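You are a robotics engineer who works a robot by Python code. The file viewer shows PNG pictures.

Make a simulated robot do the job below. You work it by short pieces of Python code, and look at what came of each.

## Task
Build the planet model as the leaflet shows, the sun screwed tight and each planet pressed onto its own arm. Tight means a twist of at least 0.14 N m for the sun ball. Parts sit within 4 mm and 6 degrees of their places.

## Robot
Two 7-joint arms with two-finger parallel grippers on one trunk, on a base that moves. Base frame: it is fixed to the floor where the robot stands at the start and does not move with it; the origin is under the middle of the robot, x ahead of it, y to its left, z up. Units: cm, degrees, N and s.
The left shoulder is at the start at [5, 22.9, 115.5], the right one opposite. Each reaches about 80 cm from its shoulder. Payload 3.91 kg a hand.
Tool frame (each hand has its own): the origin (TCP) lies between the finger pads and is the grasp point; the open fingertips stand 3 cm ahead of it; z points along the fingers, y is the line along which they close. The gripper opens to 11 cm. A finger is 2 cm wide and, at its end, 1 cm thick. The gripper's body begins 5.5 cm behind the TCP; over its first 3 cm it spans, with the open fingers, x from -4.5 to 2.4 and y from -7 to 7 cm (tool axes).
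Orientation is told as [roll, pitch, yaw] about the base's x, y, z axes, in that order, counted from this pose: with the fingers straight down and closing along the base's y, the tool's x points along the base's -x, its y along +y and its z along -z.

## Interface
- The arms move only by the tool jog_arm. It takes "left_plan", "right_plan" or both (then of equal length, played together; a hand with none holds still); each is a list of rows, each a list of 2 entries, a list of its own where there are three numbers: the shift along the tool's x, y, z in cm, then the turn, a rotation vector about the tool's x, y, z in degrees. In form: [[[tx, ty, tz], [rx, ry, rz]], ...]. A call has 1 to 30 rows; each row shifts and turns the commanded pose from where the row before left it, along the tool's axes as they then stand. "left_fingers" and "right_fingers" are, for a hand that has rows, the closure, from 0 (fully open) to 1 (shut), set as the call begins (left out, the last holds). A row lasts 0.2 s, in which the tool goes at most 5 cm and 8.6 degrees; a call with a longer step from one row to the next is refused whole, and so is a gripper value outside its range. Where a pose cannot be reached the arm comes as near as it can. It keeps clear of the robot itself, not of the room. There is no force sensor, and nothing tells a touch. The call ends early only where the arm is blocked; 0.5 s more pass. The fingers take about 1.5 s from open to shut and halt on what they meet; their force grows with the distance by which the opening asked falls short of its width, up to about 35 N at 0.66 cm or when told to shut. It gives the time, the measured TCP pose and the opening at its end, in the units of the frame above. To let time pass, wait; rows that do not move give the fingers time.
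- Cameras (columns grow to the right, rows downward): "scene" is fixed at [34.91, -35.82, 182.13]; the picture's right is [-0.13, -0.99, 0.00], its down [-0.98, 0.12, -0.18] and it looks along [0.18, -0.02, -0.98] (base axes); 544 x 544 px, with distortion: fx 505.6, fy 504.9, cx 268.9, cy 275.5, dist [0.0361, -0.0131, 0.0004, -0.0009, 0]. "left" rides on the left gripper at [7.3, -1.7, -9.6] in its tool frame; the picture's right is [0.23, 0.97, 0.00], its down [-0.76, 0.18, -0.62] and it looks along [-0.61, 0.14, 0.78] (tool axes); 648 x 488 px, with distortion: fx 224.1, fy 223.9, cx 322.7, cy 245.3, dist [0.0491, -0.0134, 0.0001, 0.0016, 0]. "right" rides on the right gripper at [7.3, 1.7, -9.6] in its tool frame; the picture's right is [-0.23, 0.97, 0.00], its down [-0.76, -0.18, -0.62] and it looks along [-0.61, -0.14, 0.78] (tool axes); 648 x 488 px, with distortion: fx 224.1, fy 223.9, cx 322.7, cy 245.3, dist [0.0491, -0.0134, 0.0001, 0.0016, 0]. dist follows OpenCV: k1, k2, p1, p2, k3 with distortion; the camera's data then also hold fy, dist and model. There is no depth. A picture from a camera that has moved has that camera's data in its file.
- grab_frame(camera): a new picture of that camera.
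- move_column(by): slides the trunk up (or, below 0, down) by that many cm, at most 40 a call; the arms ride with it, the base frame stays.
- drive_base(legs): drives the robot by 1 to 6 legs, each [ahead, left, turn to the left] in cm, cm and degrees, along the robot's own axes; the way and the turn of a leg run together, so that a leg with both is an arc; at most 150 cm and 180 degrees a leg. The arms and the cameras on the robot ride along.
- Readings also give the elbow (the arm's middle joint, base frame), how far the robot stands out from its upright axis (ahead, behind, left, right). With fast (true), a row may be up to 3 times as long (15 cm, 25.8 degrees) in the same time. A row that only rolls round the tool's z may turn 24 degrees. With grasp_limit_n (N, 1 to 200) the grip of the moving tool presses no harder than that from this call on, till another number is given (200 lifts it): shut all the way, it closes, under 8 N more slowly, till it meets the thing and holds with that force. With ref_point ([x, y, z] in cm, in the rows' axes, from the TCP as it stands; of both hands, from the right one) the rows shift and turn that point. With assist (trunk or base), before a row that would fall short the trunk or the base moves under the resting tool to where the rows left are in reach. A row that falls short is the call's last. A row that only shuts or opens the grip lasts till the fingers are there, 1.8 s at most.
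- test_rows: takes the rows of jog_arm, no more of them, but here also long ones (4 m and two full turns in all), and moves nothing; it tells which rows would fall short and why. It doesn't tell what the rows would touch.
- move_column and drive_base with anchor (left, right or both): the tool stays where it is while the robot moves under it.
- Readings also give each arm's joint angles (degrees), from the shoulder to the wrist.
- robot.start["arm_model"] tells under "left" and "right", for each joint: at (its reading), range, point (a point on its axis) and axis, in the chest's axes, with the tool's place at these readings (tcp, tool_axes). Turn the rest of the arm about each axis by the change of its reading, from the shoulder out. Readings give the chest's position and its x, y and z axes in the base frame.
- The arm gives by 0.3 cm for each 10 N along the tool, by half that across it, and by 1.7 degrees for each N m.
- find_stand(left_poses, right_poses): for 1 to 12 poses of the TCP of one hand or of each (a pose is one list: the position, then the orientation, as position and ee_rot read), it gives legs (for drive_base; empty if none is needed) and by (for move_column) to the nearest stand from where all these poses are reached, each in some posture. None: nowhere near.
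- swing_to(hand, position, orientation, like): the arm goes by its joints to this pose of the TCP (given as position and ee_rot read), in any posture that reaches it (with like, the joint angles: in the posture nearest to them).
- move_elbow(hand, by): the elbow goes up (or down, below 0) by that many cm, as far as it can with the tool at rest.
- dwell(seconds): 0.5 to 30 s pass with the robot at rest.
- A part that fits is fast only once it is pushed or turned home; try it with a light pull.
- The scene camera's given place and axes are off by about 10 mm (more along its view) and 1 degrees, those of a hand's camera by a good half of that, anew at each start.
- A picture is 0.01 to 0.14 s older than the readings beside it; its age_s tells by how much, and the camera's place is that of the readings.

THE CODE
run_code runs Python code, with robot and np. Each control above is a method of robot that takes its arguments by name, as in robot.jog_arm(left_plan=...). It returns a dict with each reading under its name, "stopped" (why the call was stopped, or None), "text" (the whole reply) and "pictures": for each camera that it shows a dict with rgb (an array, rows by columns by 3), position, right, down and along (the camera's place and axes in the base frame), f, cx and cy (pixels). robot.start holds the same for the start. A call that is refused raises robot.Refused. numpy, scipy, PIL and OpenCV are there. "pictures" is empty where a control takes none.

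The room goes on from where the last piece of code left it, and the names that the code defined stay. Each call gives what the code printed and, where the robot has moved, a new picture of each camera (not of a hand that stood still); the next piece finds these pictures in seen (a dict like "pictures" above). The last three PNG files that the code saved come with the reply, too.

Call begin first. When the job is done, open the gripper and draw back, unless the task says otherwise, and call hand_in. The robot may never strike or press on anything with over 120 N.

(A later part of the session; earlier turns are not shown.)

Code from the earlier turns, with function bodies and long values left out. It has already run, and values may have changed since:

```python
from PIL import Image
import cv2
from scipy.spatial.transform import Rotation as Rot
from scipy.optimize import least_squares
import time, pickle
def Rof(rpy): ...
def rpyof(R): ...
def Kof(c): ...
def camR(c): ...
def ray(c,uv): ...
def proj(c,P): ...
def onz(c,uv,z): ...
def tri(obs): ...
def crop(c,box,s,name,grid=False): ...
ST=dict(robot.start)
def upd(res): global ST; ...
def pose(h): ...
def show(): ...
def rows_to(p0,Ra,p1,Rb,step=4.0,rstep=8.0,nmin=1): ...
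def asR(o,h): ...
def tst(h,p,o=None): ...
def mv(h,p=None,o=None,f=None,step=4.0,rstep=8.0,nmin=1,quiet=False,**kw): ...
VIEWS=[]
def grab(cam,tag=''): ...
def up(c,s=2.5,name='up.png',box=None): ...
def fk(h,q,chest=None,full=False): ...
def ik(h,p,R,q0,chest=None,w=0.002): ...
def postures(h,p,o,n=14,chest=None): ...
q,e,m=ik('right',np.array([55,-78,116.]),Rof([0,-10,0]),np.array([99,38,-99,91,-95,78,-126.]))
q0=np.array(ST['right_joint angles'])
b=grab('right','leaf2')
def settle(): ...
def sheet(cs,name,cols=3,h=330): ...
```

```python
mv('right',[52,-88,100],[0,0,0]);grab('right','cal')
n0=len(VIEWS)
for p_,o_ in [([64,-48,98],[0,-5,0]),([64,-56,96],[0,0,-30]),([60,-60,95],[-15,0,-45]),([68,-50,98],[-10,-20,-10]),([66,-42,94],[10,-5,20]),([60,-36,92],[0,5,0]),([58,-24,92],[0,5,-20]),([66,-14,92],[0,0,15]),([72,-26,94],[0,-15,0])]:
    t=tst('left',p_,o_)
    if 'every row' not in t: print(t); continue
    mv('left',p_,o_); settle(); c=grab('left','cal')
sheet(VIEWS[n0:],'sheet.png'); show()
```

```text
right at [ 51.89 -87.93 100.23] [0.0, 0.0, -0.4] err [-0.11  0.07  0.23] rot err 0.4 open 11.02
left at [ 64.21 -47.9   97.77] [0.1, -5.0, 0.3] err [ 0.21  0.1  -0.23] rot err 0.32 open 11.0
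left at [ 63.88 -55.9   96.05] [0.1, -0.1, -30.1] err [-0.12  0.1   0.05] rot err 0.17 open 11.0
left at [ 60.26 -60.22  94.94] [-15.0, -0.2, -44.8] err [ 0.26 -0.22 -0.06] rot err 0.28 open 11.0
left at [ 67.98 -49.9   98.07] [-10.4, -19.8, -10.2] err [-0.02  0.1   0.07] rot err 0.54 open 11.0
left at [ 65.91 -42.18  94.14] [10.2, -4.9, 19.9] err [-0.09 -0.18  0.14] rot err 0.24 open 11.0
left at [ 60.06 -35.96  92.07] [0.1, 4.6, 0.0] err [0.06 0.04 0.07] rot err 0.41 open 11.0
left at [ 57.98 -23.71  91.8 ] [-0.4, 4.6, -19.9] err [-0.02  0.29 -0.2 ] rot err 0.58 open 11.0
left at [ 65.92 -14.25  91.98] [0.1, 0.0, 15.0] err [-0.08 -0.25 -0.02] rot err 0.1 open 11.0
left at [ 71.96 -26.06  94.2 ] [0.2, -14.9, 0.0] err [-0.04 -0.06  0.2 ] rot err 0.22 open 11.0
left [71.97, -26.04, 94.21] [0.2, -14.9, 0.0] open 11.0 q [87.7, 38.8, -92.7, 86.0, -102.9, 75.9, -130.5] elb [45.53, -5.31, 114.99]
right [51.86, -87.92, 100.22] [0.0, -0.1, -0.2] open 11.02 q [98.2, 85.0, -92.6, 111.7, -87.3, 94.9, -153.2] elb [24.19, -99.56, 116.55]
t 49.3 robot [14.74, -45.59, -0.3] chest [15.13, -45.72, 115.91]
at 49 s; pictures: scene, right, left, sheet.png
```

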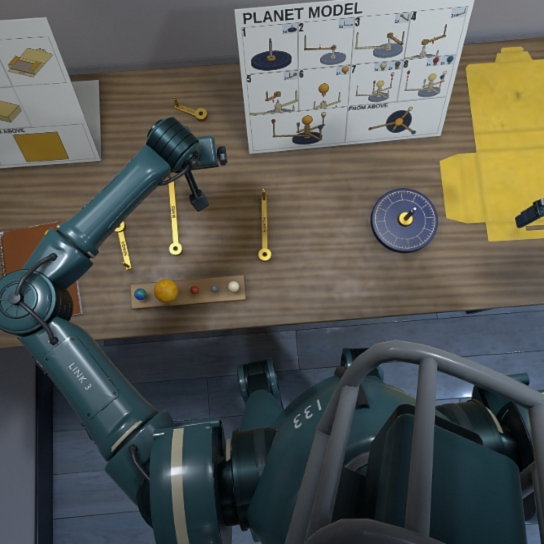

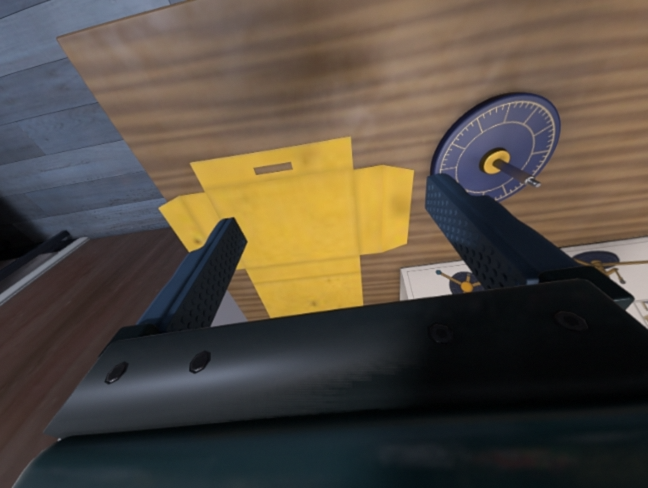

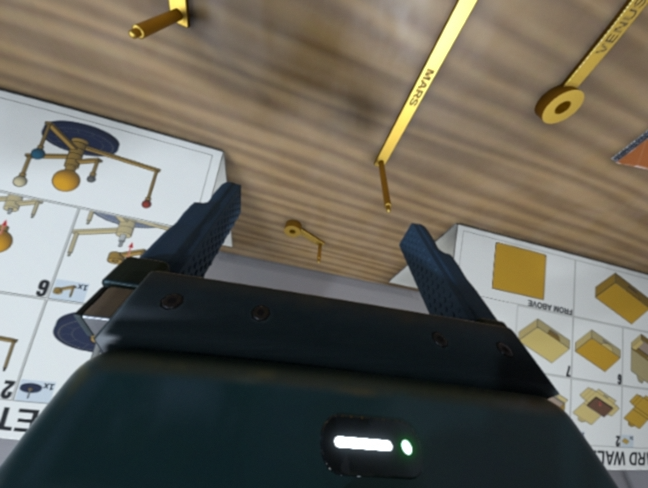

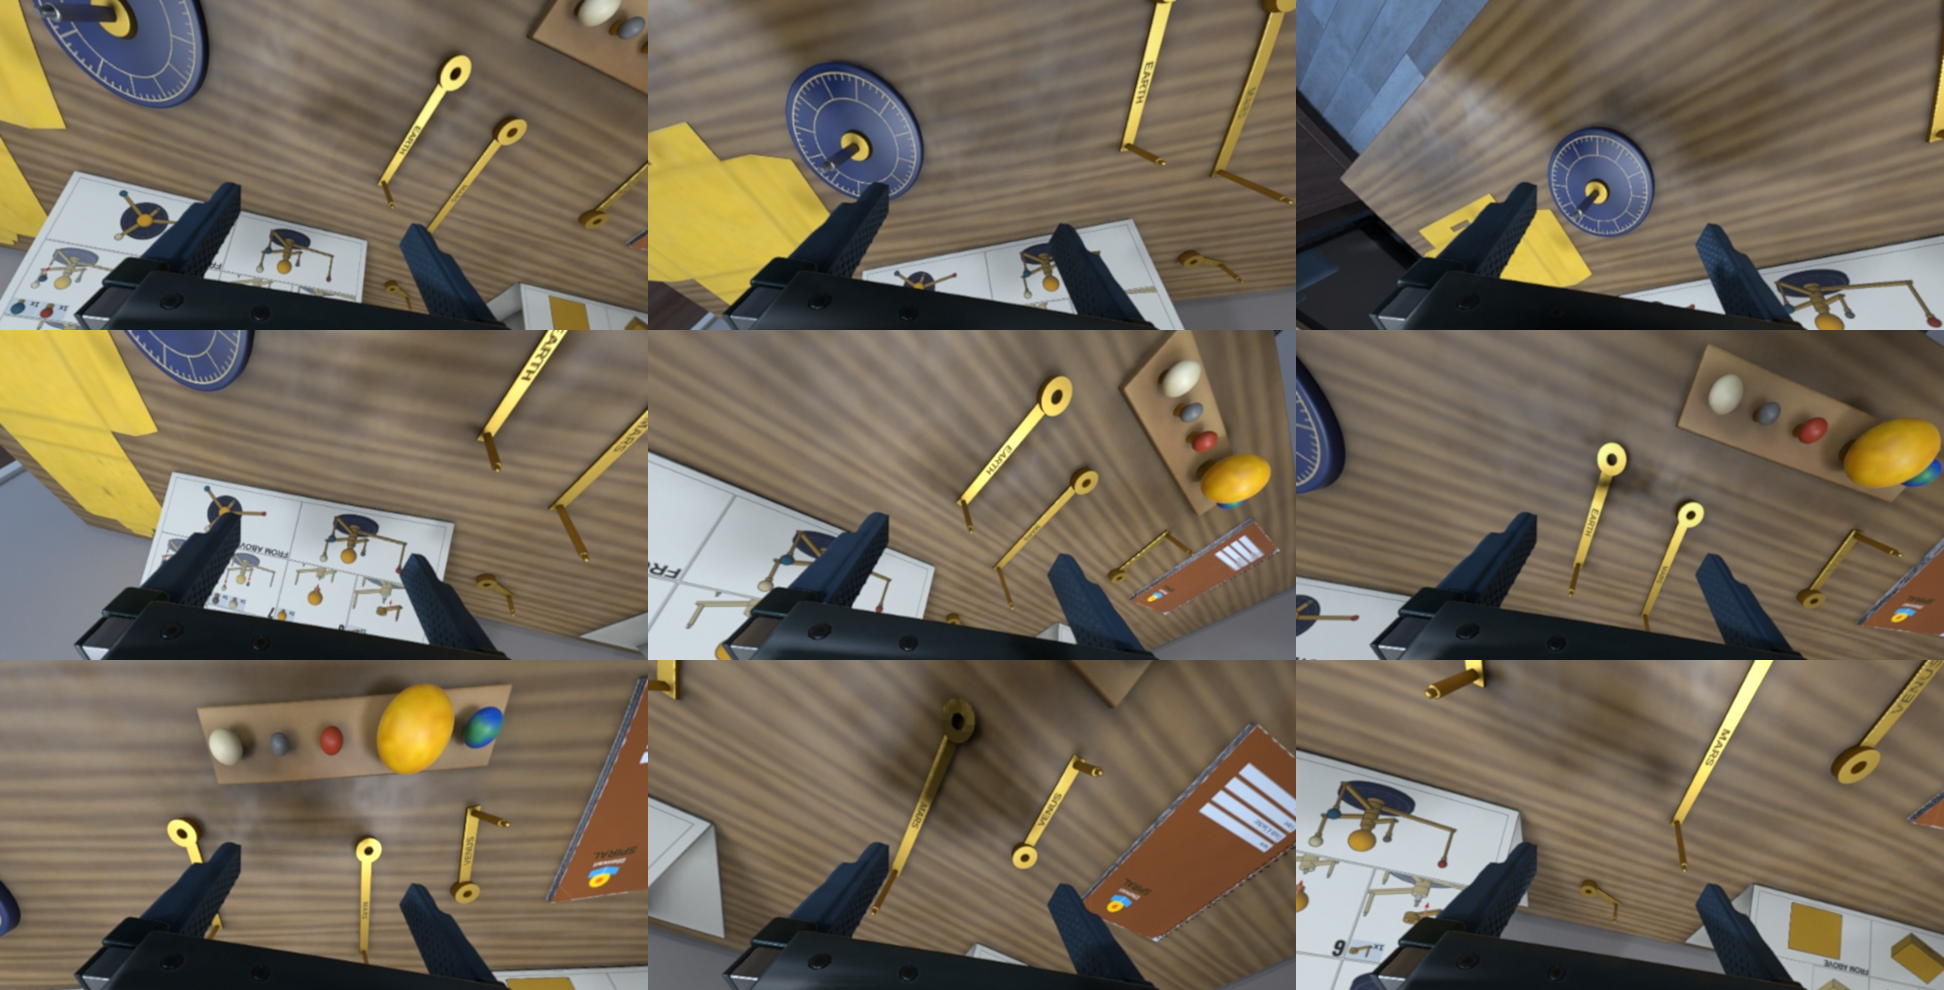

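```python
V=VIEWS[n0:]
for i,uv in [(0,(510,131)),(1,(1278-648,5)),(4,(1085-648,482-330)),(5,(1690-1296,514-330)),(6,(368,850-660)),(7,(958-648,720-660))]:
    print(i,'mars hub',onz(V[i],uv,77.5),'tcp',V[i]['tcp'])
print('mars tip before',tri([(V[3],(586,558-330)),(V[4],(1011-648,607-330)),(V[1],(1289-648,201))]))
print('mars foot before',tri([(V[3],(557,507-330)),(V[4],(1000-648,567-330)),(V[1],(1219-648,173))]))
print('mars tip after',tri([(V[7],(875-648,912-660)),(V[8],(388,209))]))
print('earth tip',tri([(V[3],(497,469-330)),(V[4],(969-648,530-330)),(V[1],(1164-648,163)),(V[8],(134,33))]))
print('earth foot',tri([(V[3],(486,436-330)),(V[4],(963-648,503-330)),(V[1],(1128-648,147))]))
sc=seen['scene']
crop(sc,(90,80,460,330),4,'parts.png',grid=20);
```

```text
0 mars hub [ 59.861 -27.004  77.5  ] tcp [ 64.21 -47.89  97.79]
1 mars hub [ 60.831 -28.113  77.5  ] tcp [ 63.86 -55.93  96.06]
4 mars hub [ 59.382 -26.797  77.5  ] tcp [ 65.91 -42.2   94.14]
5 mars hub [ 59.809 -27.641  77.5  ] tcp [ 60.08 -35.97  92.1 ]
6 mars hub [ 60.616 -18.956  77.5  ] tcp [ 57.99 -23.69  91.79]
7 mars hub [ 59.755 -18.804  77.5  ] tcp [ 65.94 -14.27  91.99]
mars tip before (array([ 76.879, -26.313,  84.117]), [0.16, 0.31, 0.17])
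mars foot before (array([ 74.925, -28.795,  78.877]), [0.27, 0.69, 0.5])
mars tip after (array([ 75.97 , -19.303,  85.333]), [0.17, 0.17])
earth tip (array([ 68.83 , -38.87 ,  83.924]), [0.21, 0.26, 0.3, 0.23])
earth foot (array([ 69.219, -38.626,  77.593]), [0.13, 0.44, 0.31])
at 49 s; pictures: parts.png
```

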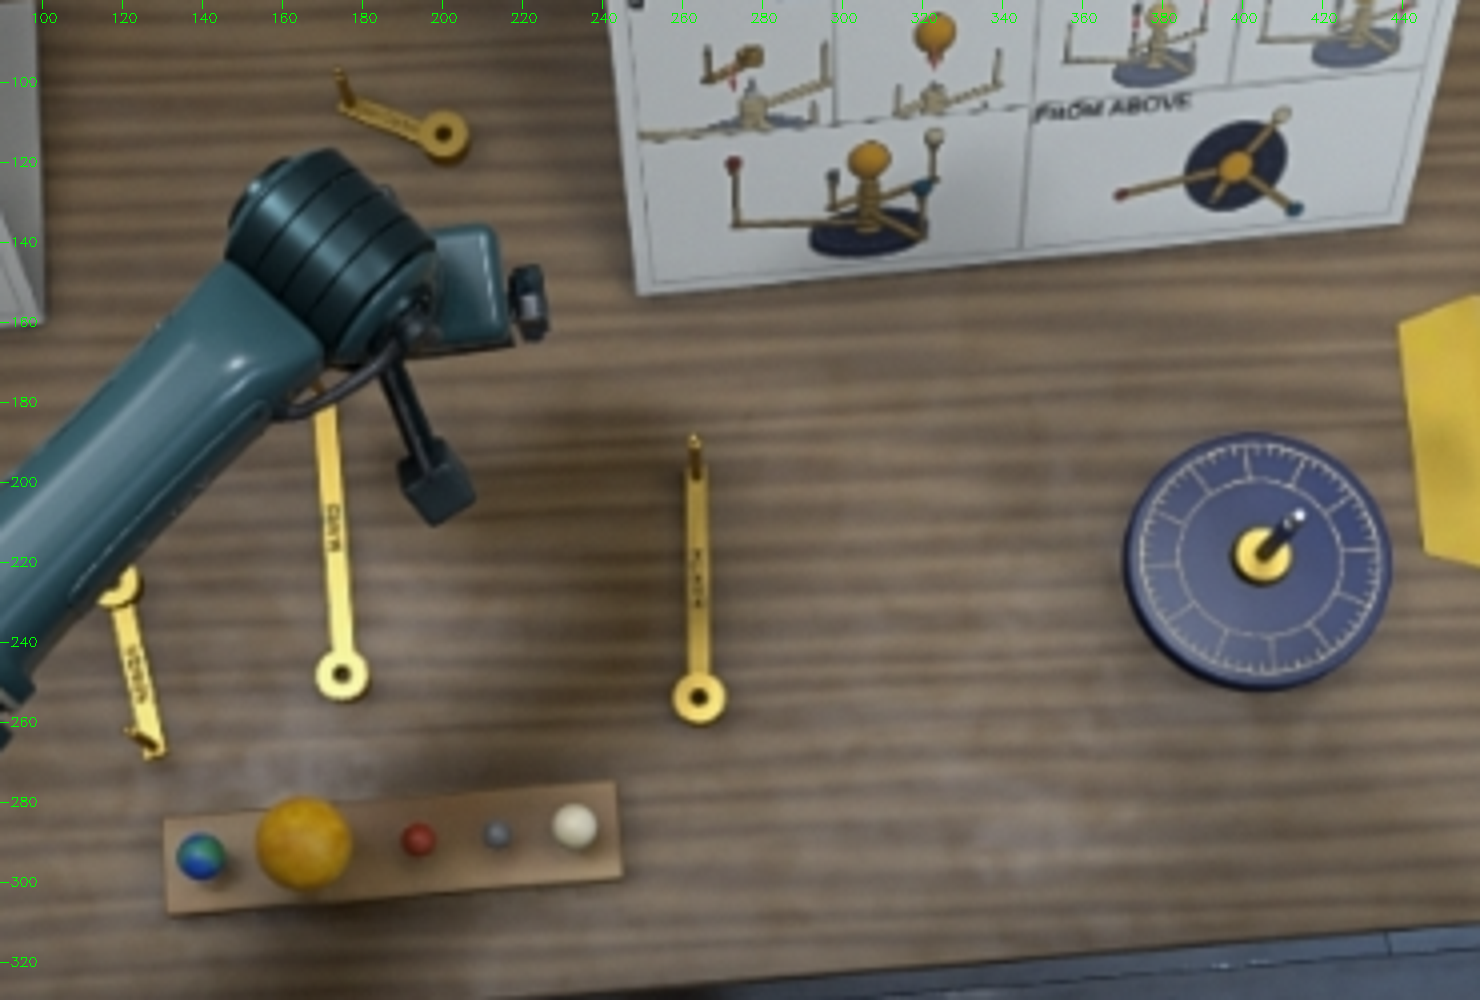

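```python
GP={'left':[(70,315),(105,265),(140,252),(190,200),(207,197),(222,179),(245,181),(245,215),(209,276),(426,306),(395,245),(412,219),(427,221),(444,249),(457,254),(508,317),(530,322),(563,395),(648,465),(648,488),(0,488),(0,465),(90,350)],
'right':[(40,435),(115,325),(138,317),(188,247),(203,240),(218,215),(237,214),(250,240),(216,322),(480,287),(422,208),(425,172),(447,170),(472,193),(492,193),(582,262),(602,263),(638,300),(630,310),(648,330),(648,488),(0,488)]}
GM={}
for h in GP:
    m=np.full((488,648),255,np.uint8);cv2.fillPoly(m,[np.array(GP[h],np.int32)],0);GM[h]=cv2.erode(m,np.ones((9,9),np.uint8))
def rays(c,uvs):
    q=cv2.undistortPoints(np.array(uvs,float).reshape(-1,1,2),Kof(c),np.array(c['dist'],float))[:,0]
    d=np.c_[q,np.ones(len(q))]@camR(c).T;return d/np.linalg.norm(d,axis=1)[:,None]
CV=[v for v in VIEWS if v['cam']!='scene']
sift=cv2.SIFT_create(contrastThreshold=0.02)
F=[]
for v in CV:
    g=cv2.cvtColor(v['rgb'],cv2.COLOR_RGB2GRAY)
    k,d=sift.detectAndCompute(g,GM[v['cam']]);uv=np.array([x.pt for x in k])-0.25;F.append((uv,d,rays(v,uv)))
print([len(f[0]) for f in F])
M=[]
for i in range(len(CV)):
    for j in range(i+1,len(CV)):
        o1,o2=CV[i]['position'],CV[j]['position']
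        if np.linalg.norm(o1-o2)<4: continue
        mm=cv2.BFMatcher().knnMatch(F[i][1],F[j][1],k=2)
        for a_,b_ in mm:
            if a_.distance>0.72*b_.distance: continue
            P,e=tri([(CV[i],F[i][0][a_.queryIdx]),(CV[j],F[j][0][a_.trainIdx])])
            if max(e)<0.6 and 73<P[2]<102 and 40<P[0]<110: M.append((i,a_.queryIdx,j,a_.trainIdx,P))
print(len(M)); Ps=np.array([m[4] for m in M])
import collections
print(collections.Counter([m[0] for m in M]+[m[2] for m in M]))
try:
    import matplotlib; print('mpl ok')
except Exception as e: print(e)
img=np.full((900,1300,3),255,np.uint8)
for P in Ps:
    cv2.circle(img,(int((10-P[1])*10),int((110-P[0])*7)),1,(0,0,0),-1); cv2.circle(img,(int((P[0]-40)*14),int(890-(P[2]-72)*14)),1,(255,0,0),-1)
Image.fromarray(img).save('pts.png')
```

```text
[1067, 560, 748, 988, 791, 774, 565, 566, 532, 610, 626, 677, 485, 411, 858, 558, 566, 652, 555, 504, 481, 423, 693]
5637
Counter({11: 761, 5: 753, 4: 752, 6: 739, 0: 719, 17: 693, 10: 687, 1: 635, 9: 627, 14: 620, 7: 550, 8: 468, 15: 427, 22: 388, 3: 385, 2: 353, 12: 352, 18: 296, 13: 293, 19: 272, 16: 266, 20: 179, 21: 59})
No module named 'matplotlib'
at 49 s; pictures: pts.png
```

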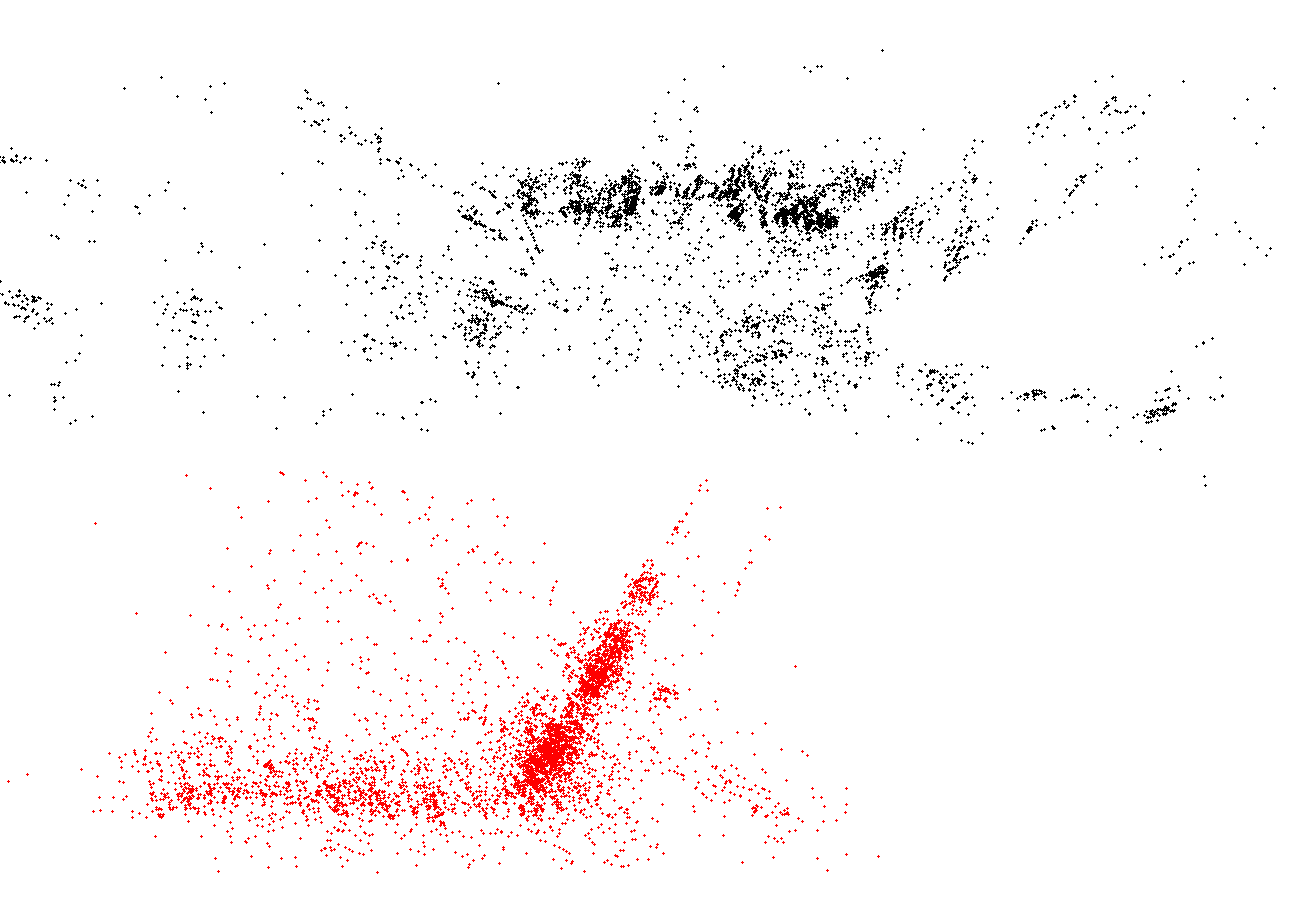

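```python
def build_tracks(M):
    par={}
    def fd(x):
        while par.setdefault(x,x)!=x: par[x]=par[par[x]];x=par[x]
        return x
    for i,a,j,b,P in M:
        ka=(i,)+tuple(np.round(F[i][0][a],2));kb=(j,)+tuple(np.round(F[j][0][b],2));par[fd(ka)]=fd(kb)
    T=collections.defaultdict(list)
    for k in list(par): T[fd(k)].append(k)
    return [t for t in T.values() if len(set(x[0] for x in t))==len(t)]
def setup(T,CV):
    vi=np.array([x[0] for t in T for x in t]);ti=np.array([n for n,t in enumerate(T) for x in t]);uv=np.array([x[1:] for t in T for x in t],float)
    q=np.zeros((len(vi),2))
    for i,v in enumerate(CV):
        k=vi==i
        if k.any(): q[k]=cv2.undistortPoints(uv[k].reshape(-1,1,2),Kof(v),np.array(v['dist'],float))[:,0]
    return vi,ti,q
def BA(T,CV,x0=None,sp=0.08,sr=0.15,free=True,fs=0.6,nfev=12):
    vi,ti,q=setup(T,CV);nT=len(T);dl=np.c_[q,np.ones(len(q))];dl/=np.linalg.norm(dl,axis=1)[:,None]
    O0=np.array([v['position'] for v in CV]);Rc=np.array([camR(v) for v in CV]);ci=np.array([{'left':0,'right':1,'scene':2}[v['cam']] for v in CV]);ff=np.array([v['f'] for v in CV])[vi]
    def cams(x):
        he=x[:18].reshape(3,6)[ci]
        if free: he=he+x[18:].reshape(-1,6)
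        return O0+np.einsum('nij,nj->ni',Rc,he[:,:3]),Rc@Rot.from_rotvec(he[:,3:],degrees=True).as_matrix()
    def solve(x):
        O,R=cams(x);d=np.einsum('nij,nj->ni',R[vi],dl);Mx=np.eye(3)-d[:,:,None]*d[:,None,:];w=np.ones(len(vi))
        for it in range(2):
            A=np.zeros((nT,3,3));b=np.zeros((nT,3));np.add.at(A,ti,Mx*w[:,None,None]);np.add.at(b,ti,np.einsum('nij,nj->ni',Mx,O[vi])*w[:,None])
            P=np.linalg.solve(A,b[:,:,None])[:,:,0];w=1/np.sum((P[ti]-O[vi])**2,1)
        Q=np.einsum('nji,nj->ni',R[vi],P[ti]-O[vi]);return P,(Q[:,:2]/Q[:,2:]-q)*ff[:,None]
    def f(x):
        e=solve(x)[1];n=np.linalg.norm(e,axis=1)[:,None]+1e-9
        e=e/n*np.sqrt(np.log1p((n/fs)**2))*1.2
        r=[e.ravel(),(x[:18].reshape(3,6)/[.6,.6,.6,.8,.8,.8]).ravel()]
        if free: r.append((x[18:].reshape(-1,6)/[sp,sp,sp,sr,sr,sr]).ravel())
        return np.concatenate(r)
    n=18+(6*len(CV) if free else 0);x=np.zeros(n)
    if x0 is not None: x[:min(n,len(x0))]=x0[:n]
    r=least_squares(f,x,max_nfev=nfev,diff_step=None);P,e=solve(r.x)
    return r.x,P,e,vi,ti
T=build_tracks(M);print(len(T),sum(map(len,T)))
t0=time.time()
x,P,e,vi,ti=BA(T,CV,free=False,fs=1.5,nfev=30);n=np.linalg.norm(e,axis=1);print(x[:12].reshape(2,6),np.percentile(n,[25,50,75,90]),time.time()-t0)
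bad=set(ti[n>3]);T2=[t for k,t in enumerate(T) if k not in bad];print(len(T2))
x,P,e,vi,ti=BA(T2,CV,x,free=True);n=np.linalg.norm(e,axis=1);print(x[:12].reshape(2,6),np.percentile(n,[25,50,75,90]),time.time()-t0)
print(x[18:].reshape(-1,6))
```

```text
1058 3177
[[-0.314  0.112 -0.54   0.583  0.336 -0.6  ]
 [-0.182 -0.158  0.899 -0.16   0.018 -0.312]] [0.313 0.559 1.065 2.407] 1.5339066982269287
947
[[-0.291  0.04  -0.55   0.39   0.377 -0.522]
 [-0.193 -0.02   1.043  0.07   0.134 -0.287]] [0.143 0.282 0.515 0.925] 20.526703119277954
[[ 0.001 -0.061 -0.028  0.027 -0.033  0.033]
 [-0.032  0.014 -0.017  0.013 -0.053 -0.004]
 [ 0.054 -0.01   0.071 -0.001 -0.013 -0.09 ]
 [ 0.026 -0.042 -0.086  0.143 -0.085 -0.   ]
 [ 0.037  0.056  0.047 -0.122 -0.028 -0.059]
 [ 0.047 -0.047  0.101 -0.029 -0.02   0.007]
 [-0.031 -0.012 -0.016  0.089  0.003 -0.001]
 [ 0.036  0.106  0.011 -0.083  0.029  0.02 ]
 [-0.1   -0.025  0.05   0.07  -0.049  0.043]
 [-0.011 -0.047 -0.042 -0.028 -0.003 -0.036]
 [ 0.011  0.004  0.047  0.034 -0.024 -0.022]
 [-0.024  0.042 -0.049 -0.015  0.076  0.016]
 [ 0.036 -0.089 -0.001  0.003 -0.01   0.04 ]
 [ 0.001  0.038 -0.025 -0.073  0.168 -0.015]
 [-0.025 -0.07   0.014 -0.02  -0.081  0.061]
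 [-0.025 -0.008 -0.071  0.037  0.052  0.048]
 [-0.048 -0.051  0.051 -0.009  0.04   0.053]
 [-0.033 -0.01   0.039 -0.033 -0.027 -0.037]
 [ 0.001  0.103 -0.004 -0.063  0.057  0.048]
 [ 0.021  0.011 -0.098 -0.029  0.     0.023]
 [ 0.046  0.046  0.014  0.046  0.053 -0.059]
 [-0.004 -0.005  0.029  0.007 -0.067 -0.05 ]
 [ 0.007  0.057 -0.028  0.051  0.033 -0.049]]
at 49 s; pictures: none, as the robot has not moved
```

```python
HE={'left':x[:6].copy(),'right':x[6:12].copy(),'scene':np.zeros(6)}
# nominal camera in tool frame: mean over views
NOM={}
for h in('left','right'):
    vs=[v for v in CV if v['cam']==h]
    t=np.array([v['R'].T@(v['position']-v['tcp']) for v in vs]);Rs=Rot.from_matrix([v['R'].T@camR(v) for v in vs]);Rm=Rs.mean()
    NOM[h]=(t.mean(0),Rm.as_matrix());print(h,t.mean(0),t.std(0),(Rm.inv()*Rs).as_rotvec(degrees=True).std(0));print(Rm.as_matrix().T)
D=x[18:].reshape(-1,6);E=[]
for v in CV:
    t,Rn=NOM[v['cam']];E.append(np.r_[camR(v).T@(v['tcp']+v['R']@t-v['position']),Rot.from_matrix(camR(v).T@v['R']@Rn).as_rotvec(degrees=True)])
E=np.array(E);print('slope',(E*D).sum(0)/(E*E).sum(0),'E std',E.std(0),'D std',D.std(0))
def withpose(c,O,R):
    d=dict(c);d['position']=O;d['right'],d['down'],d['along']=R.T;return d
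def toolcam(h,he=None):
    he=HE[h] if he is None else he;t,Rn=NOM[h];c=[v for v in CV if v['cam']==h][0]
    return withpose(c,t+Rn@he[:3],Rn@Rot.from_rotvec(he[3:],degrees=True).as_matrix())
outs=[]
for h in('left','right'):
    v=[v for v in CV if v['cam']==h][-3]
    a=cv2.resize(v['rgb'][150:340,150:520],None,fx=4,fy=4,interpolation=cv2.INTER_CUBIC);a=np.clip((a/255.)**.6*255,0,255).astype(np.uint8)
    for he,col in((np.zeros(6),(255,0,0)),(HE[h],(0,255,0))):
        tc=toolcam(h,he)
        for sy in(-1,1):
            pts=proj(tc,[[1,5.5*sy,-2],[1,5.5*sy,3],[-1,5.5*sy,3],[-1,5.5*sy,-2]]);pts=((pts-[150,150]+.5)*4).astype(np.int32)
            cv2.polylines(a,[pts],False,col,1)
            pts=proj(tc,[[1,5.5*sy,3],[1,6.5*sy,3]]);pts=((pts-[150,150]+.5)*4).astype(np.int32);cv2.polylines(a,[pts],False,col,1)
    outs.append(a)
Image.fromarray(np.vstack(outs)).save('fing.png')
```

```text
left [ 7.252 -1.782 -9.476] [0.08  0.07  0.099] [0.088 0.088 0.052]
[[ 0.228  0.974  0.001]
 [-0.762  0.178 -0.623]
 [-0.607  0.141  0.782]]
right [ 7.294  1.604 -9.634] [0.068 0.089 0.069] [0.077 0.078 0.076]
[[-0.227  0.974  0.   ]
 [-0.762 -0.177 -0.623]
 [-0.607 -0.142  0.782]]
slope [0.231 0.407 0.601 0.035 0.05  0.208] E std [0.078 0.094 0.065 0.082 0.083 0.065] D std [0.036 0.051 0.05  0.058 0.056 0.042]
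at 49 s; pictures: fing.png
```

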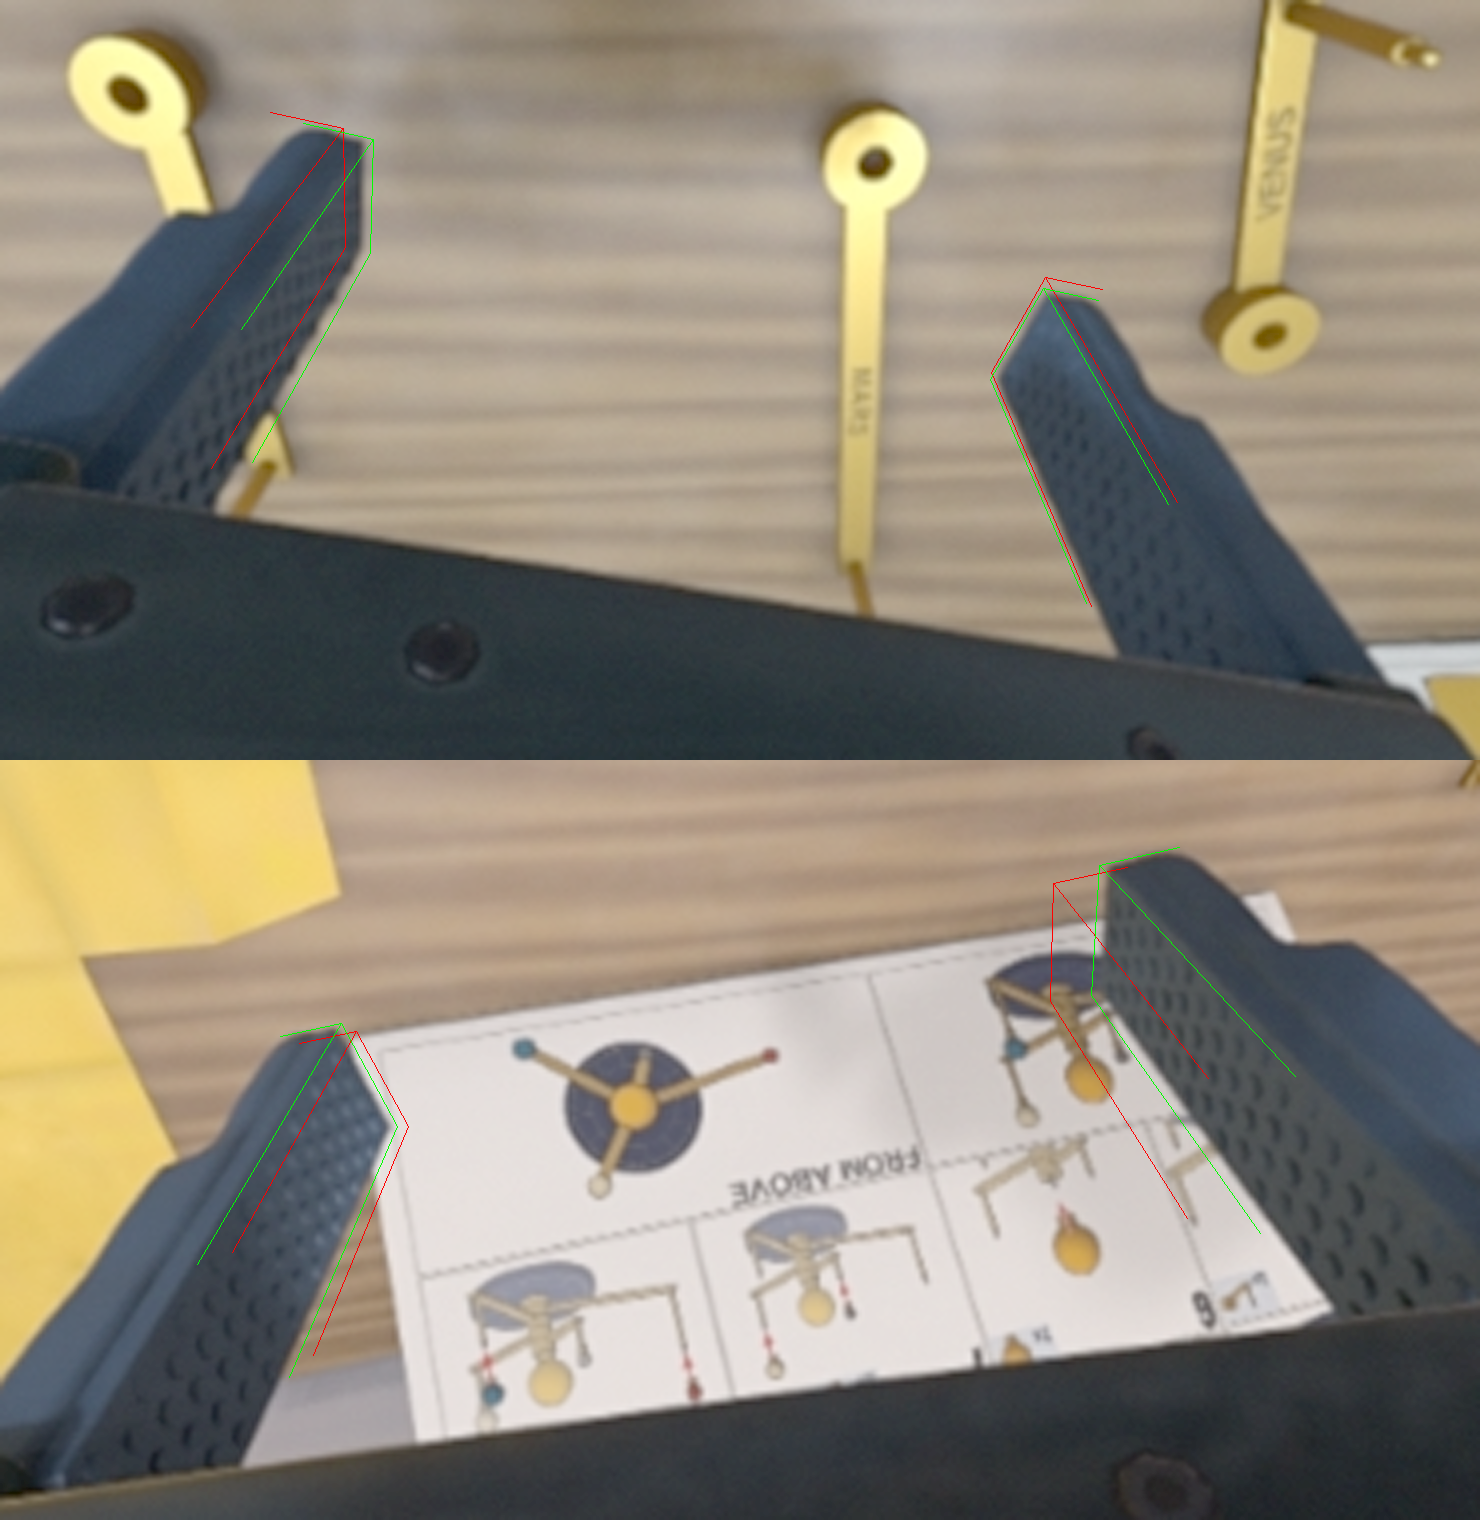

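```python
XB=x.copy()
for v,d in zip(CV,D):
    he=HE[v['cam']]+d;v['fx']=withpose(v,v['position']+camR(v)@he[:3],camR(v)@Rot.from_rotvec(he[3:],degrees=True).as_matrix())
def fix(v):
    if 'fx' in v: return v['fx']
    he=HE[v.get('cam','scene')];O,R=v['position'],camR(v)
    if 'tcp' in v:
        t,Rn=NOM[v['cam']];O=.55*O+.45*(v['tcp']+v['R']@t)
    return withpose(v,O+R@he[:3],R@Rot.from_rotvec(he[3:],degrees=True).as_matrix())
cnt=np.bincount(ti);mx=np.zeros(len(P));np.maximum.at(mx,ti,n);good=(cnt>=3)&(mx<1.0);PG=P[good];print(len(PG))
def fitplane(Q):
    for it in range(6):
        c=Q.mean(0);nrm=np.linalg.svd(Q-c)[2][2];r=(Q-c)@nrm;Q=Q[np.abs(r)<max(.12,2*r.std())]
    return c,nrm*np.sign(nrm[2]),r.std(),len(Q)
Lf=PG[(PG[:,0]>76)&(PG[:,2]>78)&(PG[:,1]<-38)&(PG[:,1]>-78)];lc,ln,sd,k=fitplane(Lf);print('leaflet',lc,ln,sd,k)
Tb=PG[(PG[:,0]<77)&(np.linalg.norm(PG[:,:2]-[61,-68],axis=1)>8)&(PG[:,2]<80)];print('table',fitplane(Tb),np.percentile(Tb[:,2],[10,25,50,75,90]))
Dl=PG[(np.linalg.norm(PG[:,:2]-[61,-68],axis=1)<7)];print('dial',np.sort(Dl[:,2]))
def ortho(c,org,ex,ey,w,h,res):
    u,v=np.meshgrid(np.arange(int(w/res))*res,np.arange(int(h/res))*res);Pw=np.array(org)+u[...,None]*np.array(ex)+v[...,None]*np.array(ey)
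    Q=(Pw.reshape(-1,3)-c['position'])@camR(c);xy=Q[:,:2]/Q[:,2:];k1,k2,p1,p2,k3=c['dist'];r2=(xy**2).sum(1);a,b=xy.T;g=1+k1*r2+k2*r2*r2
    U=c['f']*(a*g+2*p1*a*b+p2*(r2+2*a*a))+c['cx'];W=c['fy']*(b*g+p1*(r2+2*b*b)+2*p2*a*b)+c['cy'];U[(Q[:,2]<=0)|(r2>4)]=-9
    return cv2.remap(c['rgb'],U.reshape(u.shape).astype(np.float32),W.reshape(u.shape).astype(np.float32),cv2.INTER_CUBIC)
lex=np.cross([0,0,1],ln);lex/=np.linalg.norm(lex);ley=np.cross(lex,ln);print(lex,ley)
lv=[v for v in VIEWS if v['tag']=='leaf2'][0]
org=lc-lex*24-ley*22
a=ortho(fix(lv),org,lex,ley,46,32,.03);b=ortho(fix([v for v in VIEWS if v['tag']=='leaf'][0]),org,lex,ley,46,32,.03)
Image.fromarray(a).save('l1.png');Image.fromarray(b).save('l2.png')
```

```text
302
leaflet [ 83.253 -58.937  87.704] [-0.866  0.031  0.499] 0.049084964593842276 139
table (array([ 64.743, -47.489,  78.378]), array([ 0.006, -0.006,  1.   ]), np.float64(0.17281835435956155), 72) [77.977 78.14  78.396 78.692 79.01 ]
dial [78.675 79.215 79.409 79.434 79.548 79.594 79.661]
[-0.035 -0.999  0.   ] [-0.499  0.018 -0.866]
at 49 s; pictures: l1.png, l2.png
```

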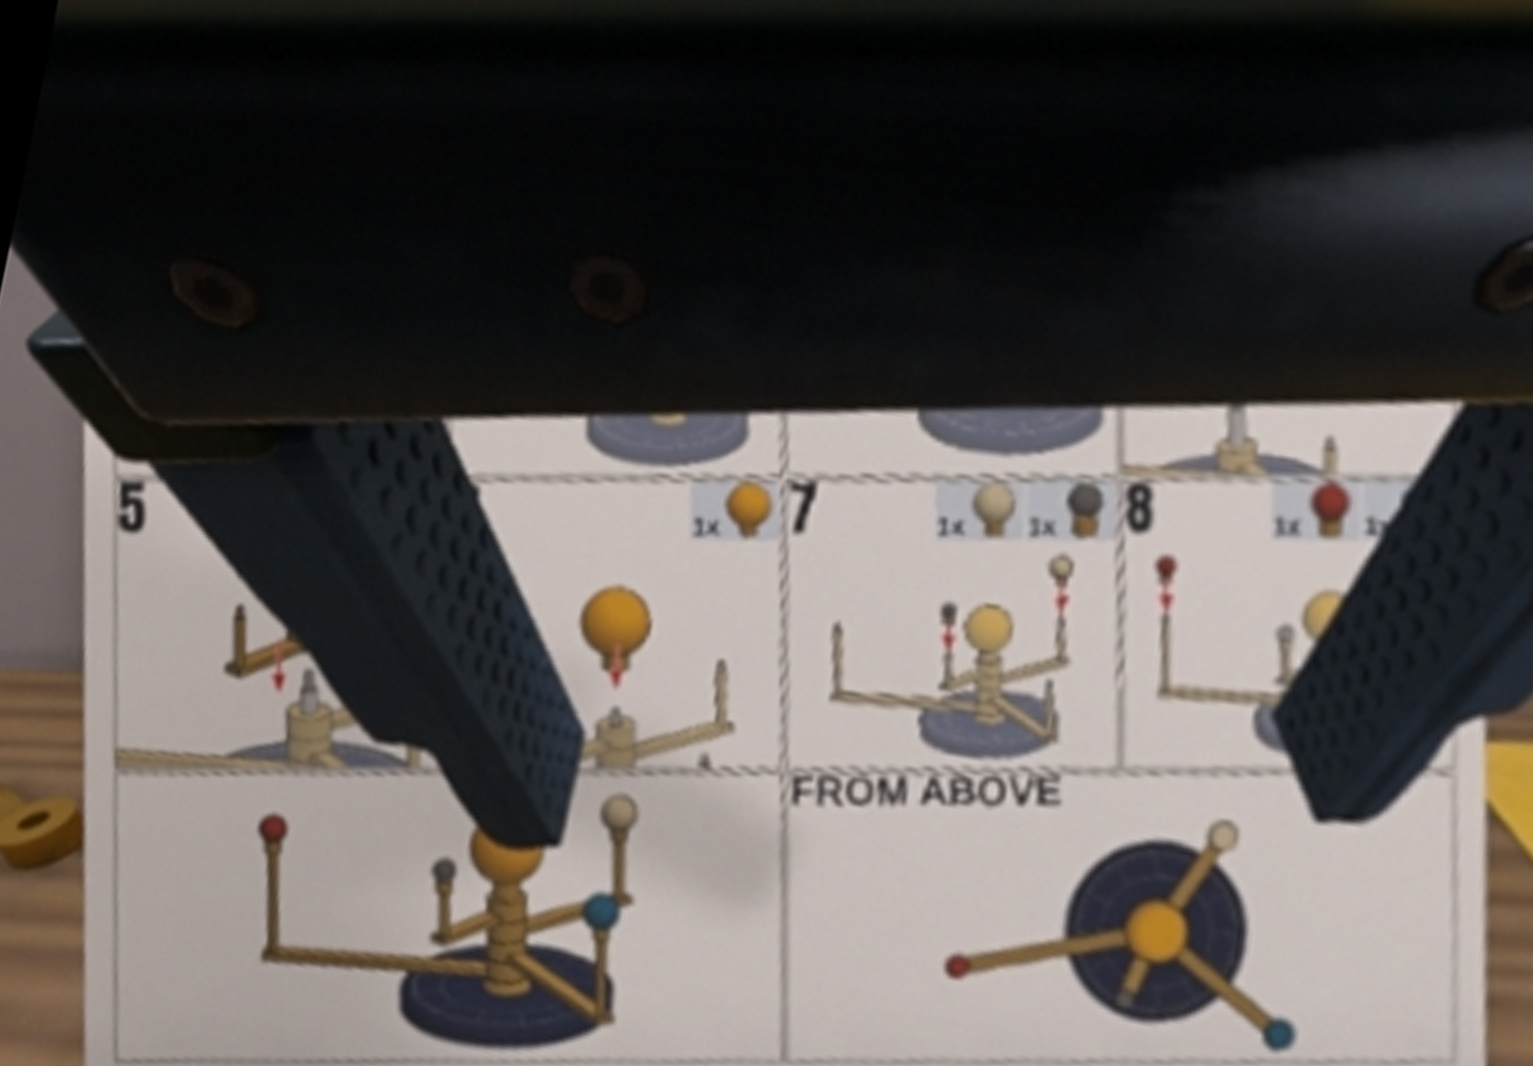

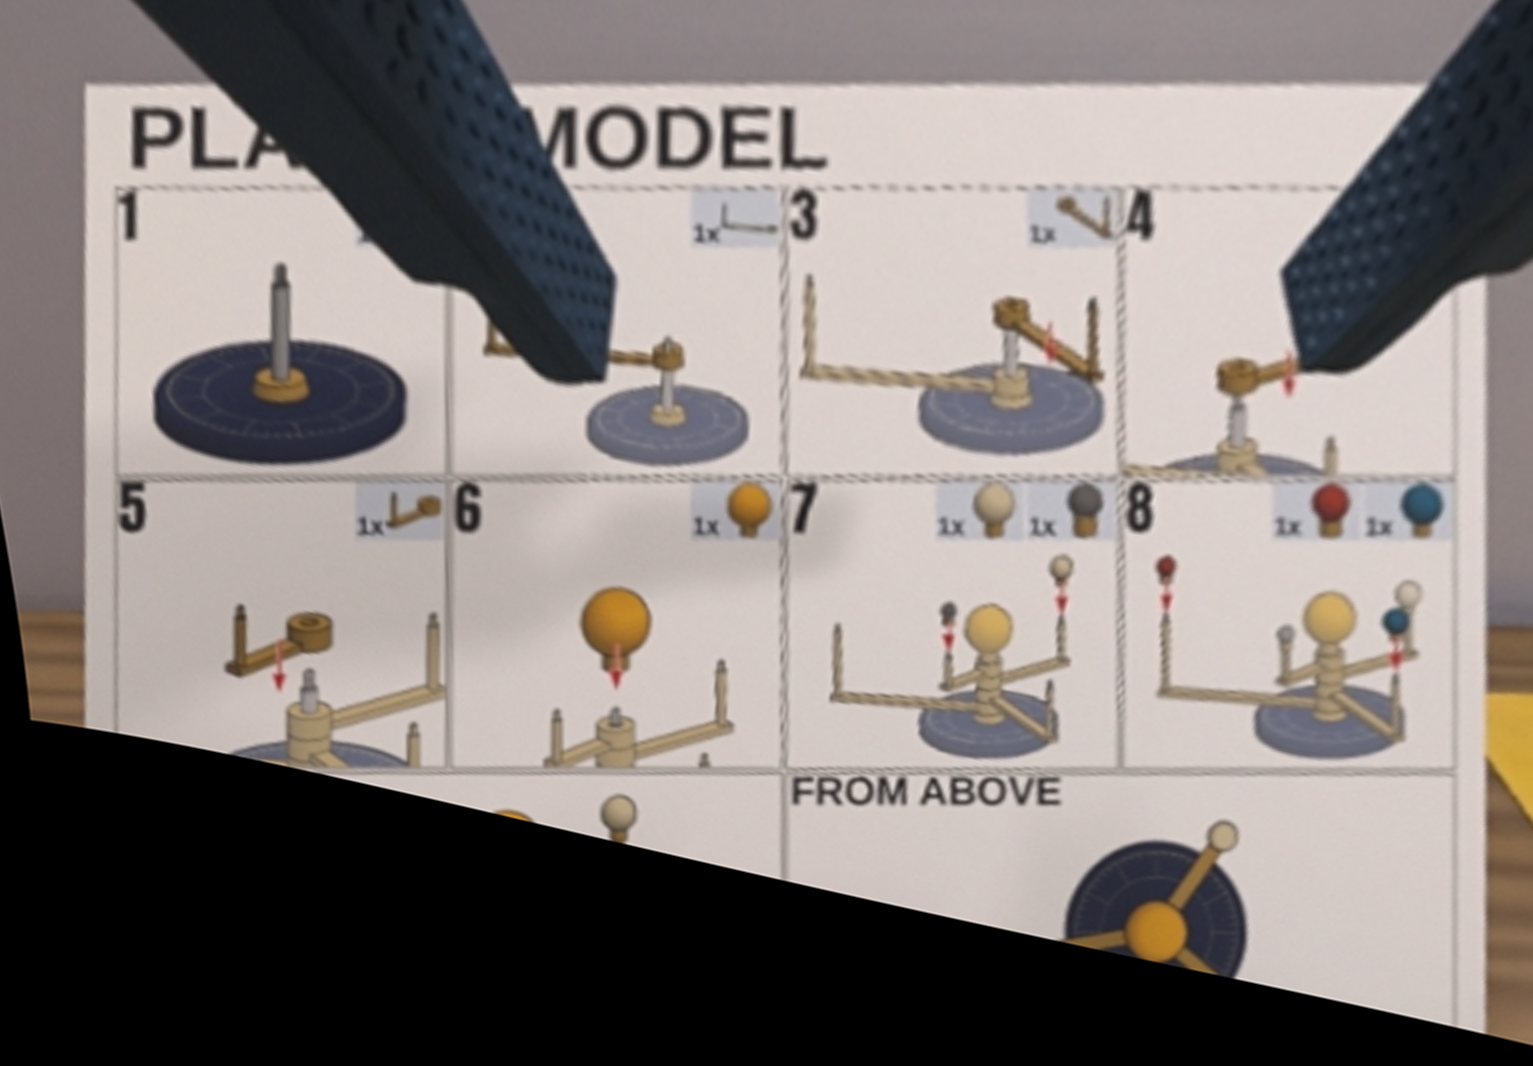

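```python
from scipy.ndimage import map_coordinates, gaussian_filter
from scipy.optimize import minimize
def pj(c,Pw):
    Pw=np.array(Pw,float);sh=Pw.shape[:-1]
    Q=(Pw.reshape(-1,3)-c['position'])@camR(c);xy=Q[:,:2]/Q[:,2:];k1,k2,p1,p2,k3=c['dist'];r2=(xy**2).sum(1);a,b=xy.T;g=1+k1*r2+k2*r2*r2
    U=c['f']*(a*g+2*p1*a*b+p2*(r2+2*a*a))+c['cx'];W=c['fy']*(b*g+p1*(r2+2*b*b)+2*p2*a*b)+c['cy'];U[(Q[:,2]<=0)|(r2>4)]=-99
    return np.c_[U,W].reshape(sh+(2,))
def top(c,cx,cy,z,half,res): return ortho(c,[cx+half,cy+half,z],[0,-1,0],[-1,0,0],2*half,2*half,res)
ids=[v['id'] for v in CV if 0<pj(fix(v),[61,-68,79.5])[0]<648 and 0<pj(fix(v),[61,-68,79.5])[1]<220];print(ids)
ims=[]
for i in ids[:12]:
    a=top(fix(VIEWS[i]),60,-68,79.5,8,.04).copy();cv2.putText(a,str(i),(5,20),0,.7,(255,255,255),2)
    cv2.line(a,(200,0),(200,400),(0,255,0),1);cv2.line(a,(0,200),(400,200),(0,255,0),1);ims.append(a)
while len(ims)%4: ims.append(ims[0]*0)
Image.fromarray(np.vstack([np.hstack(ims[i:i+4]) for i in range(0,len(ims),4)])).save('dial.png')
```

```text
[0, 1, 2, 4, 5, 7, 8, 9, 10, 11, 12, 13, 14, 15, 16]
at 49 s; pictures: dial.png
```

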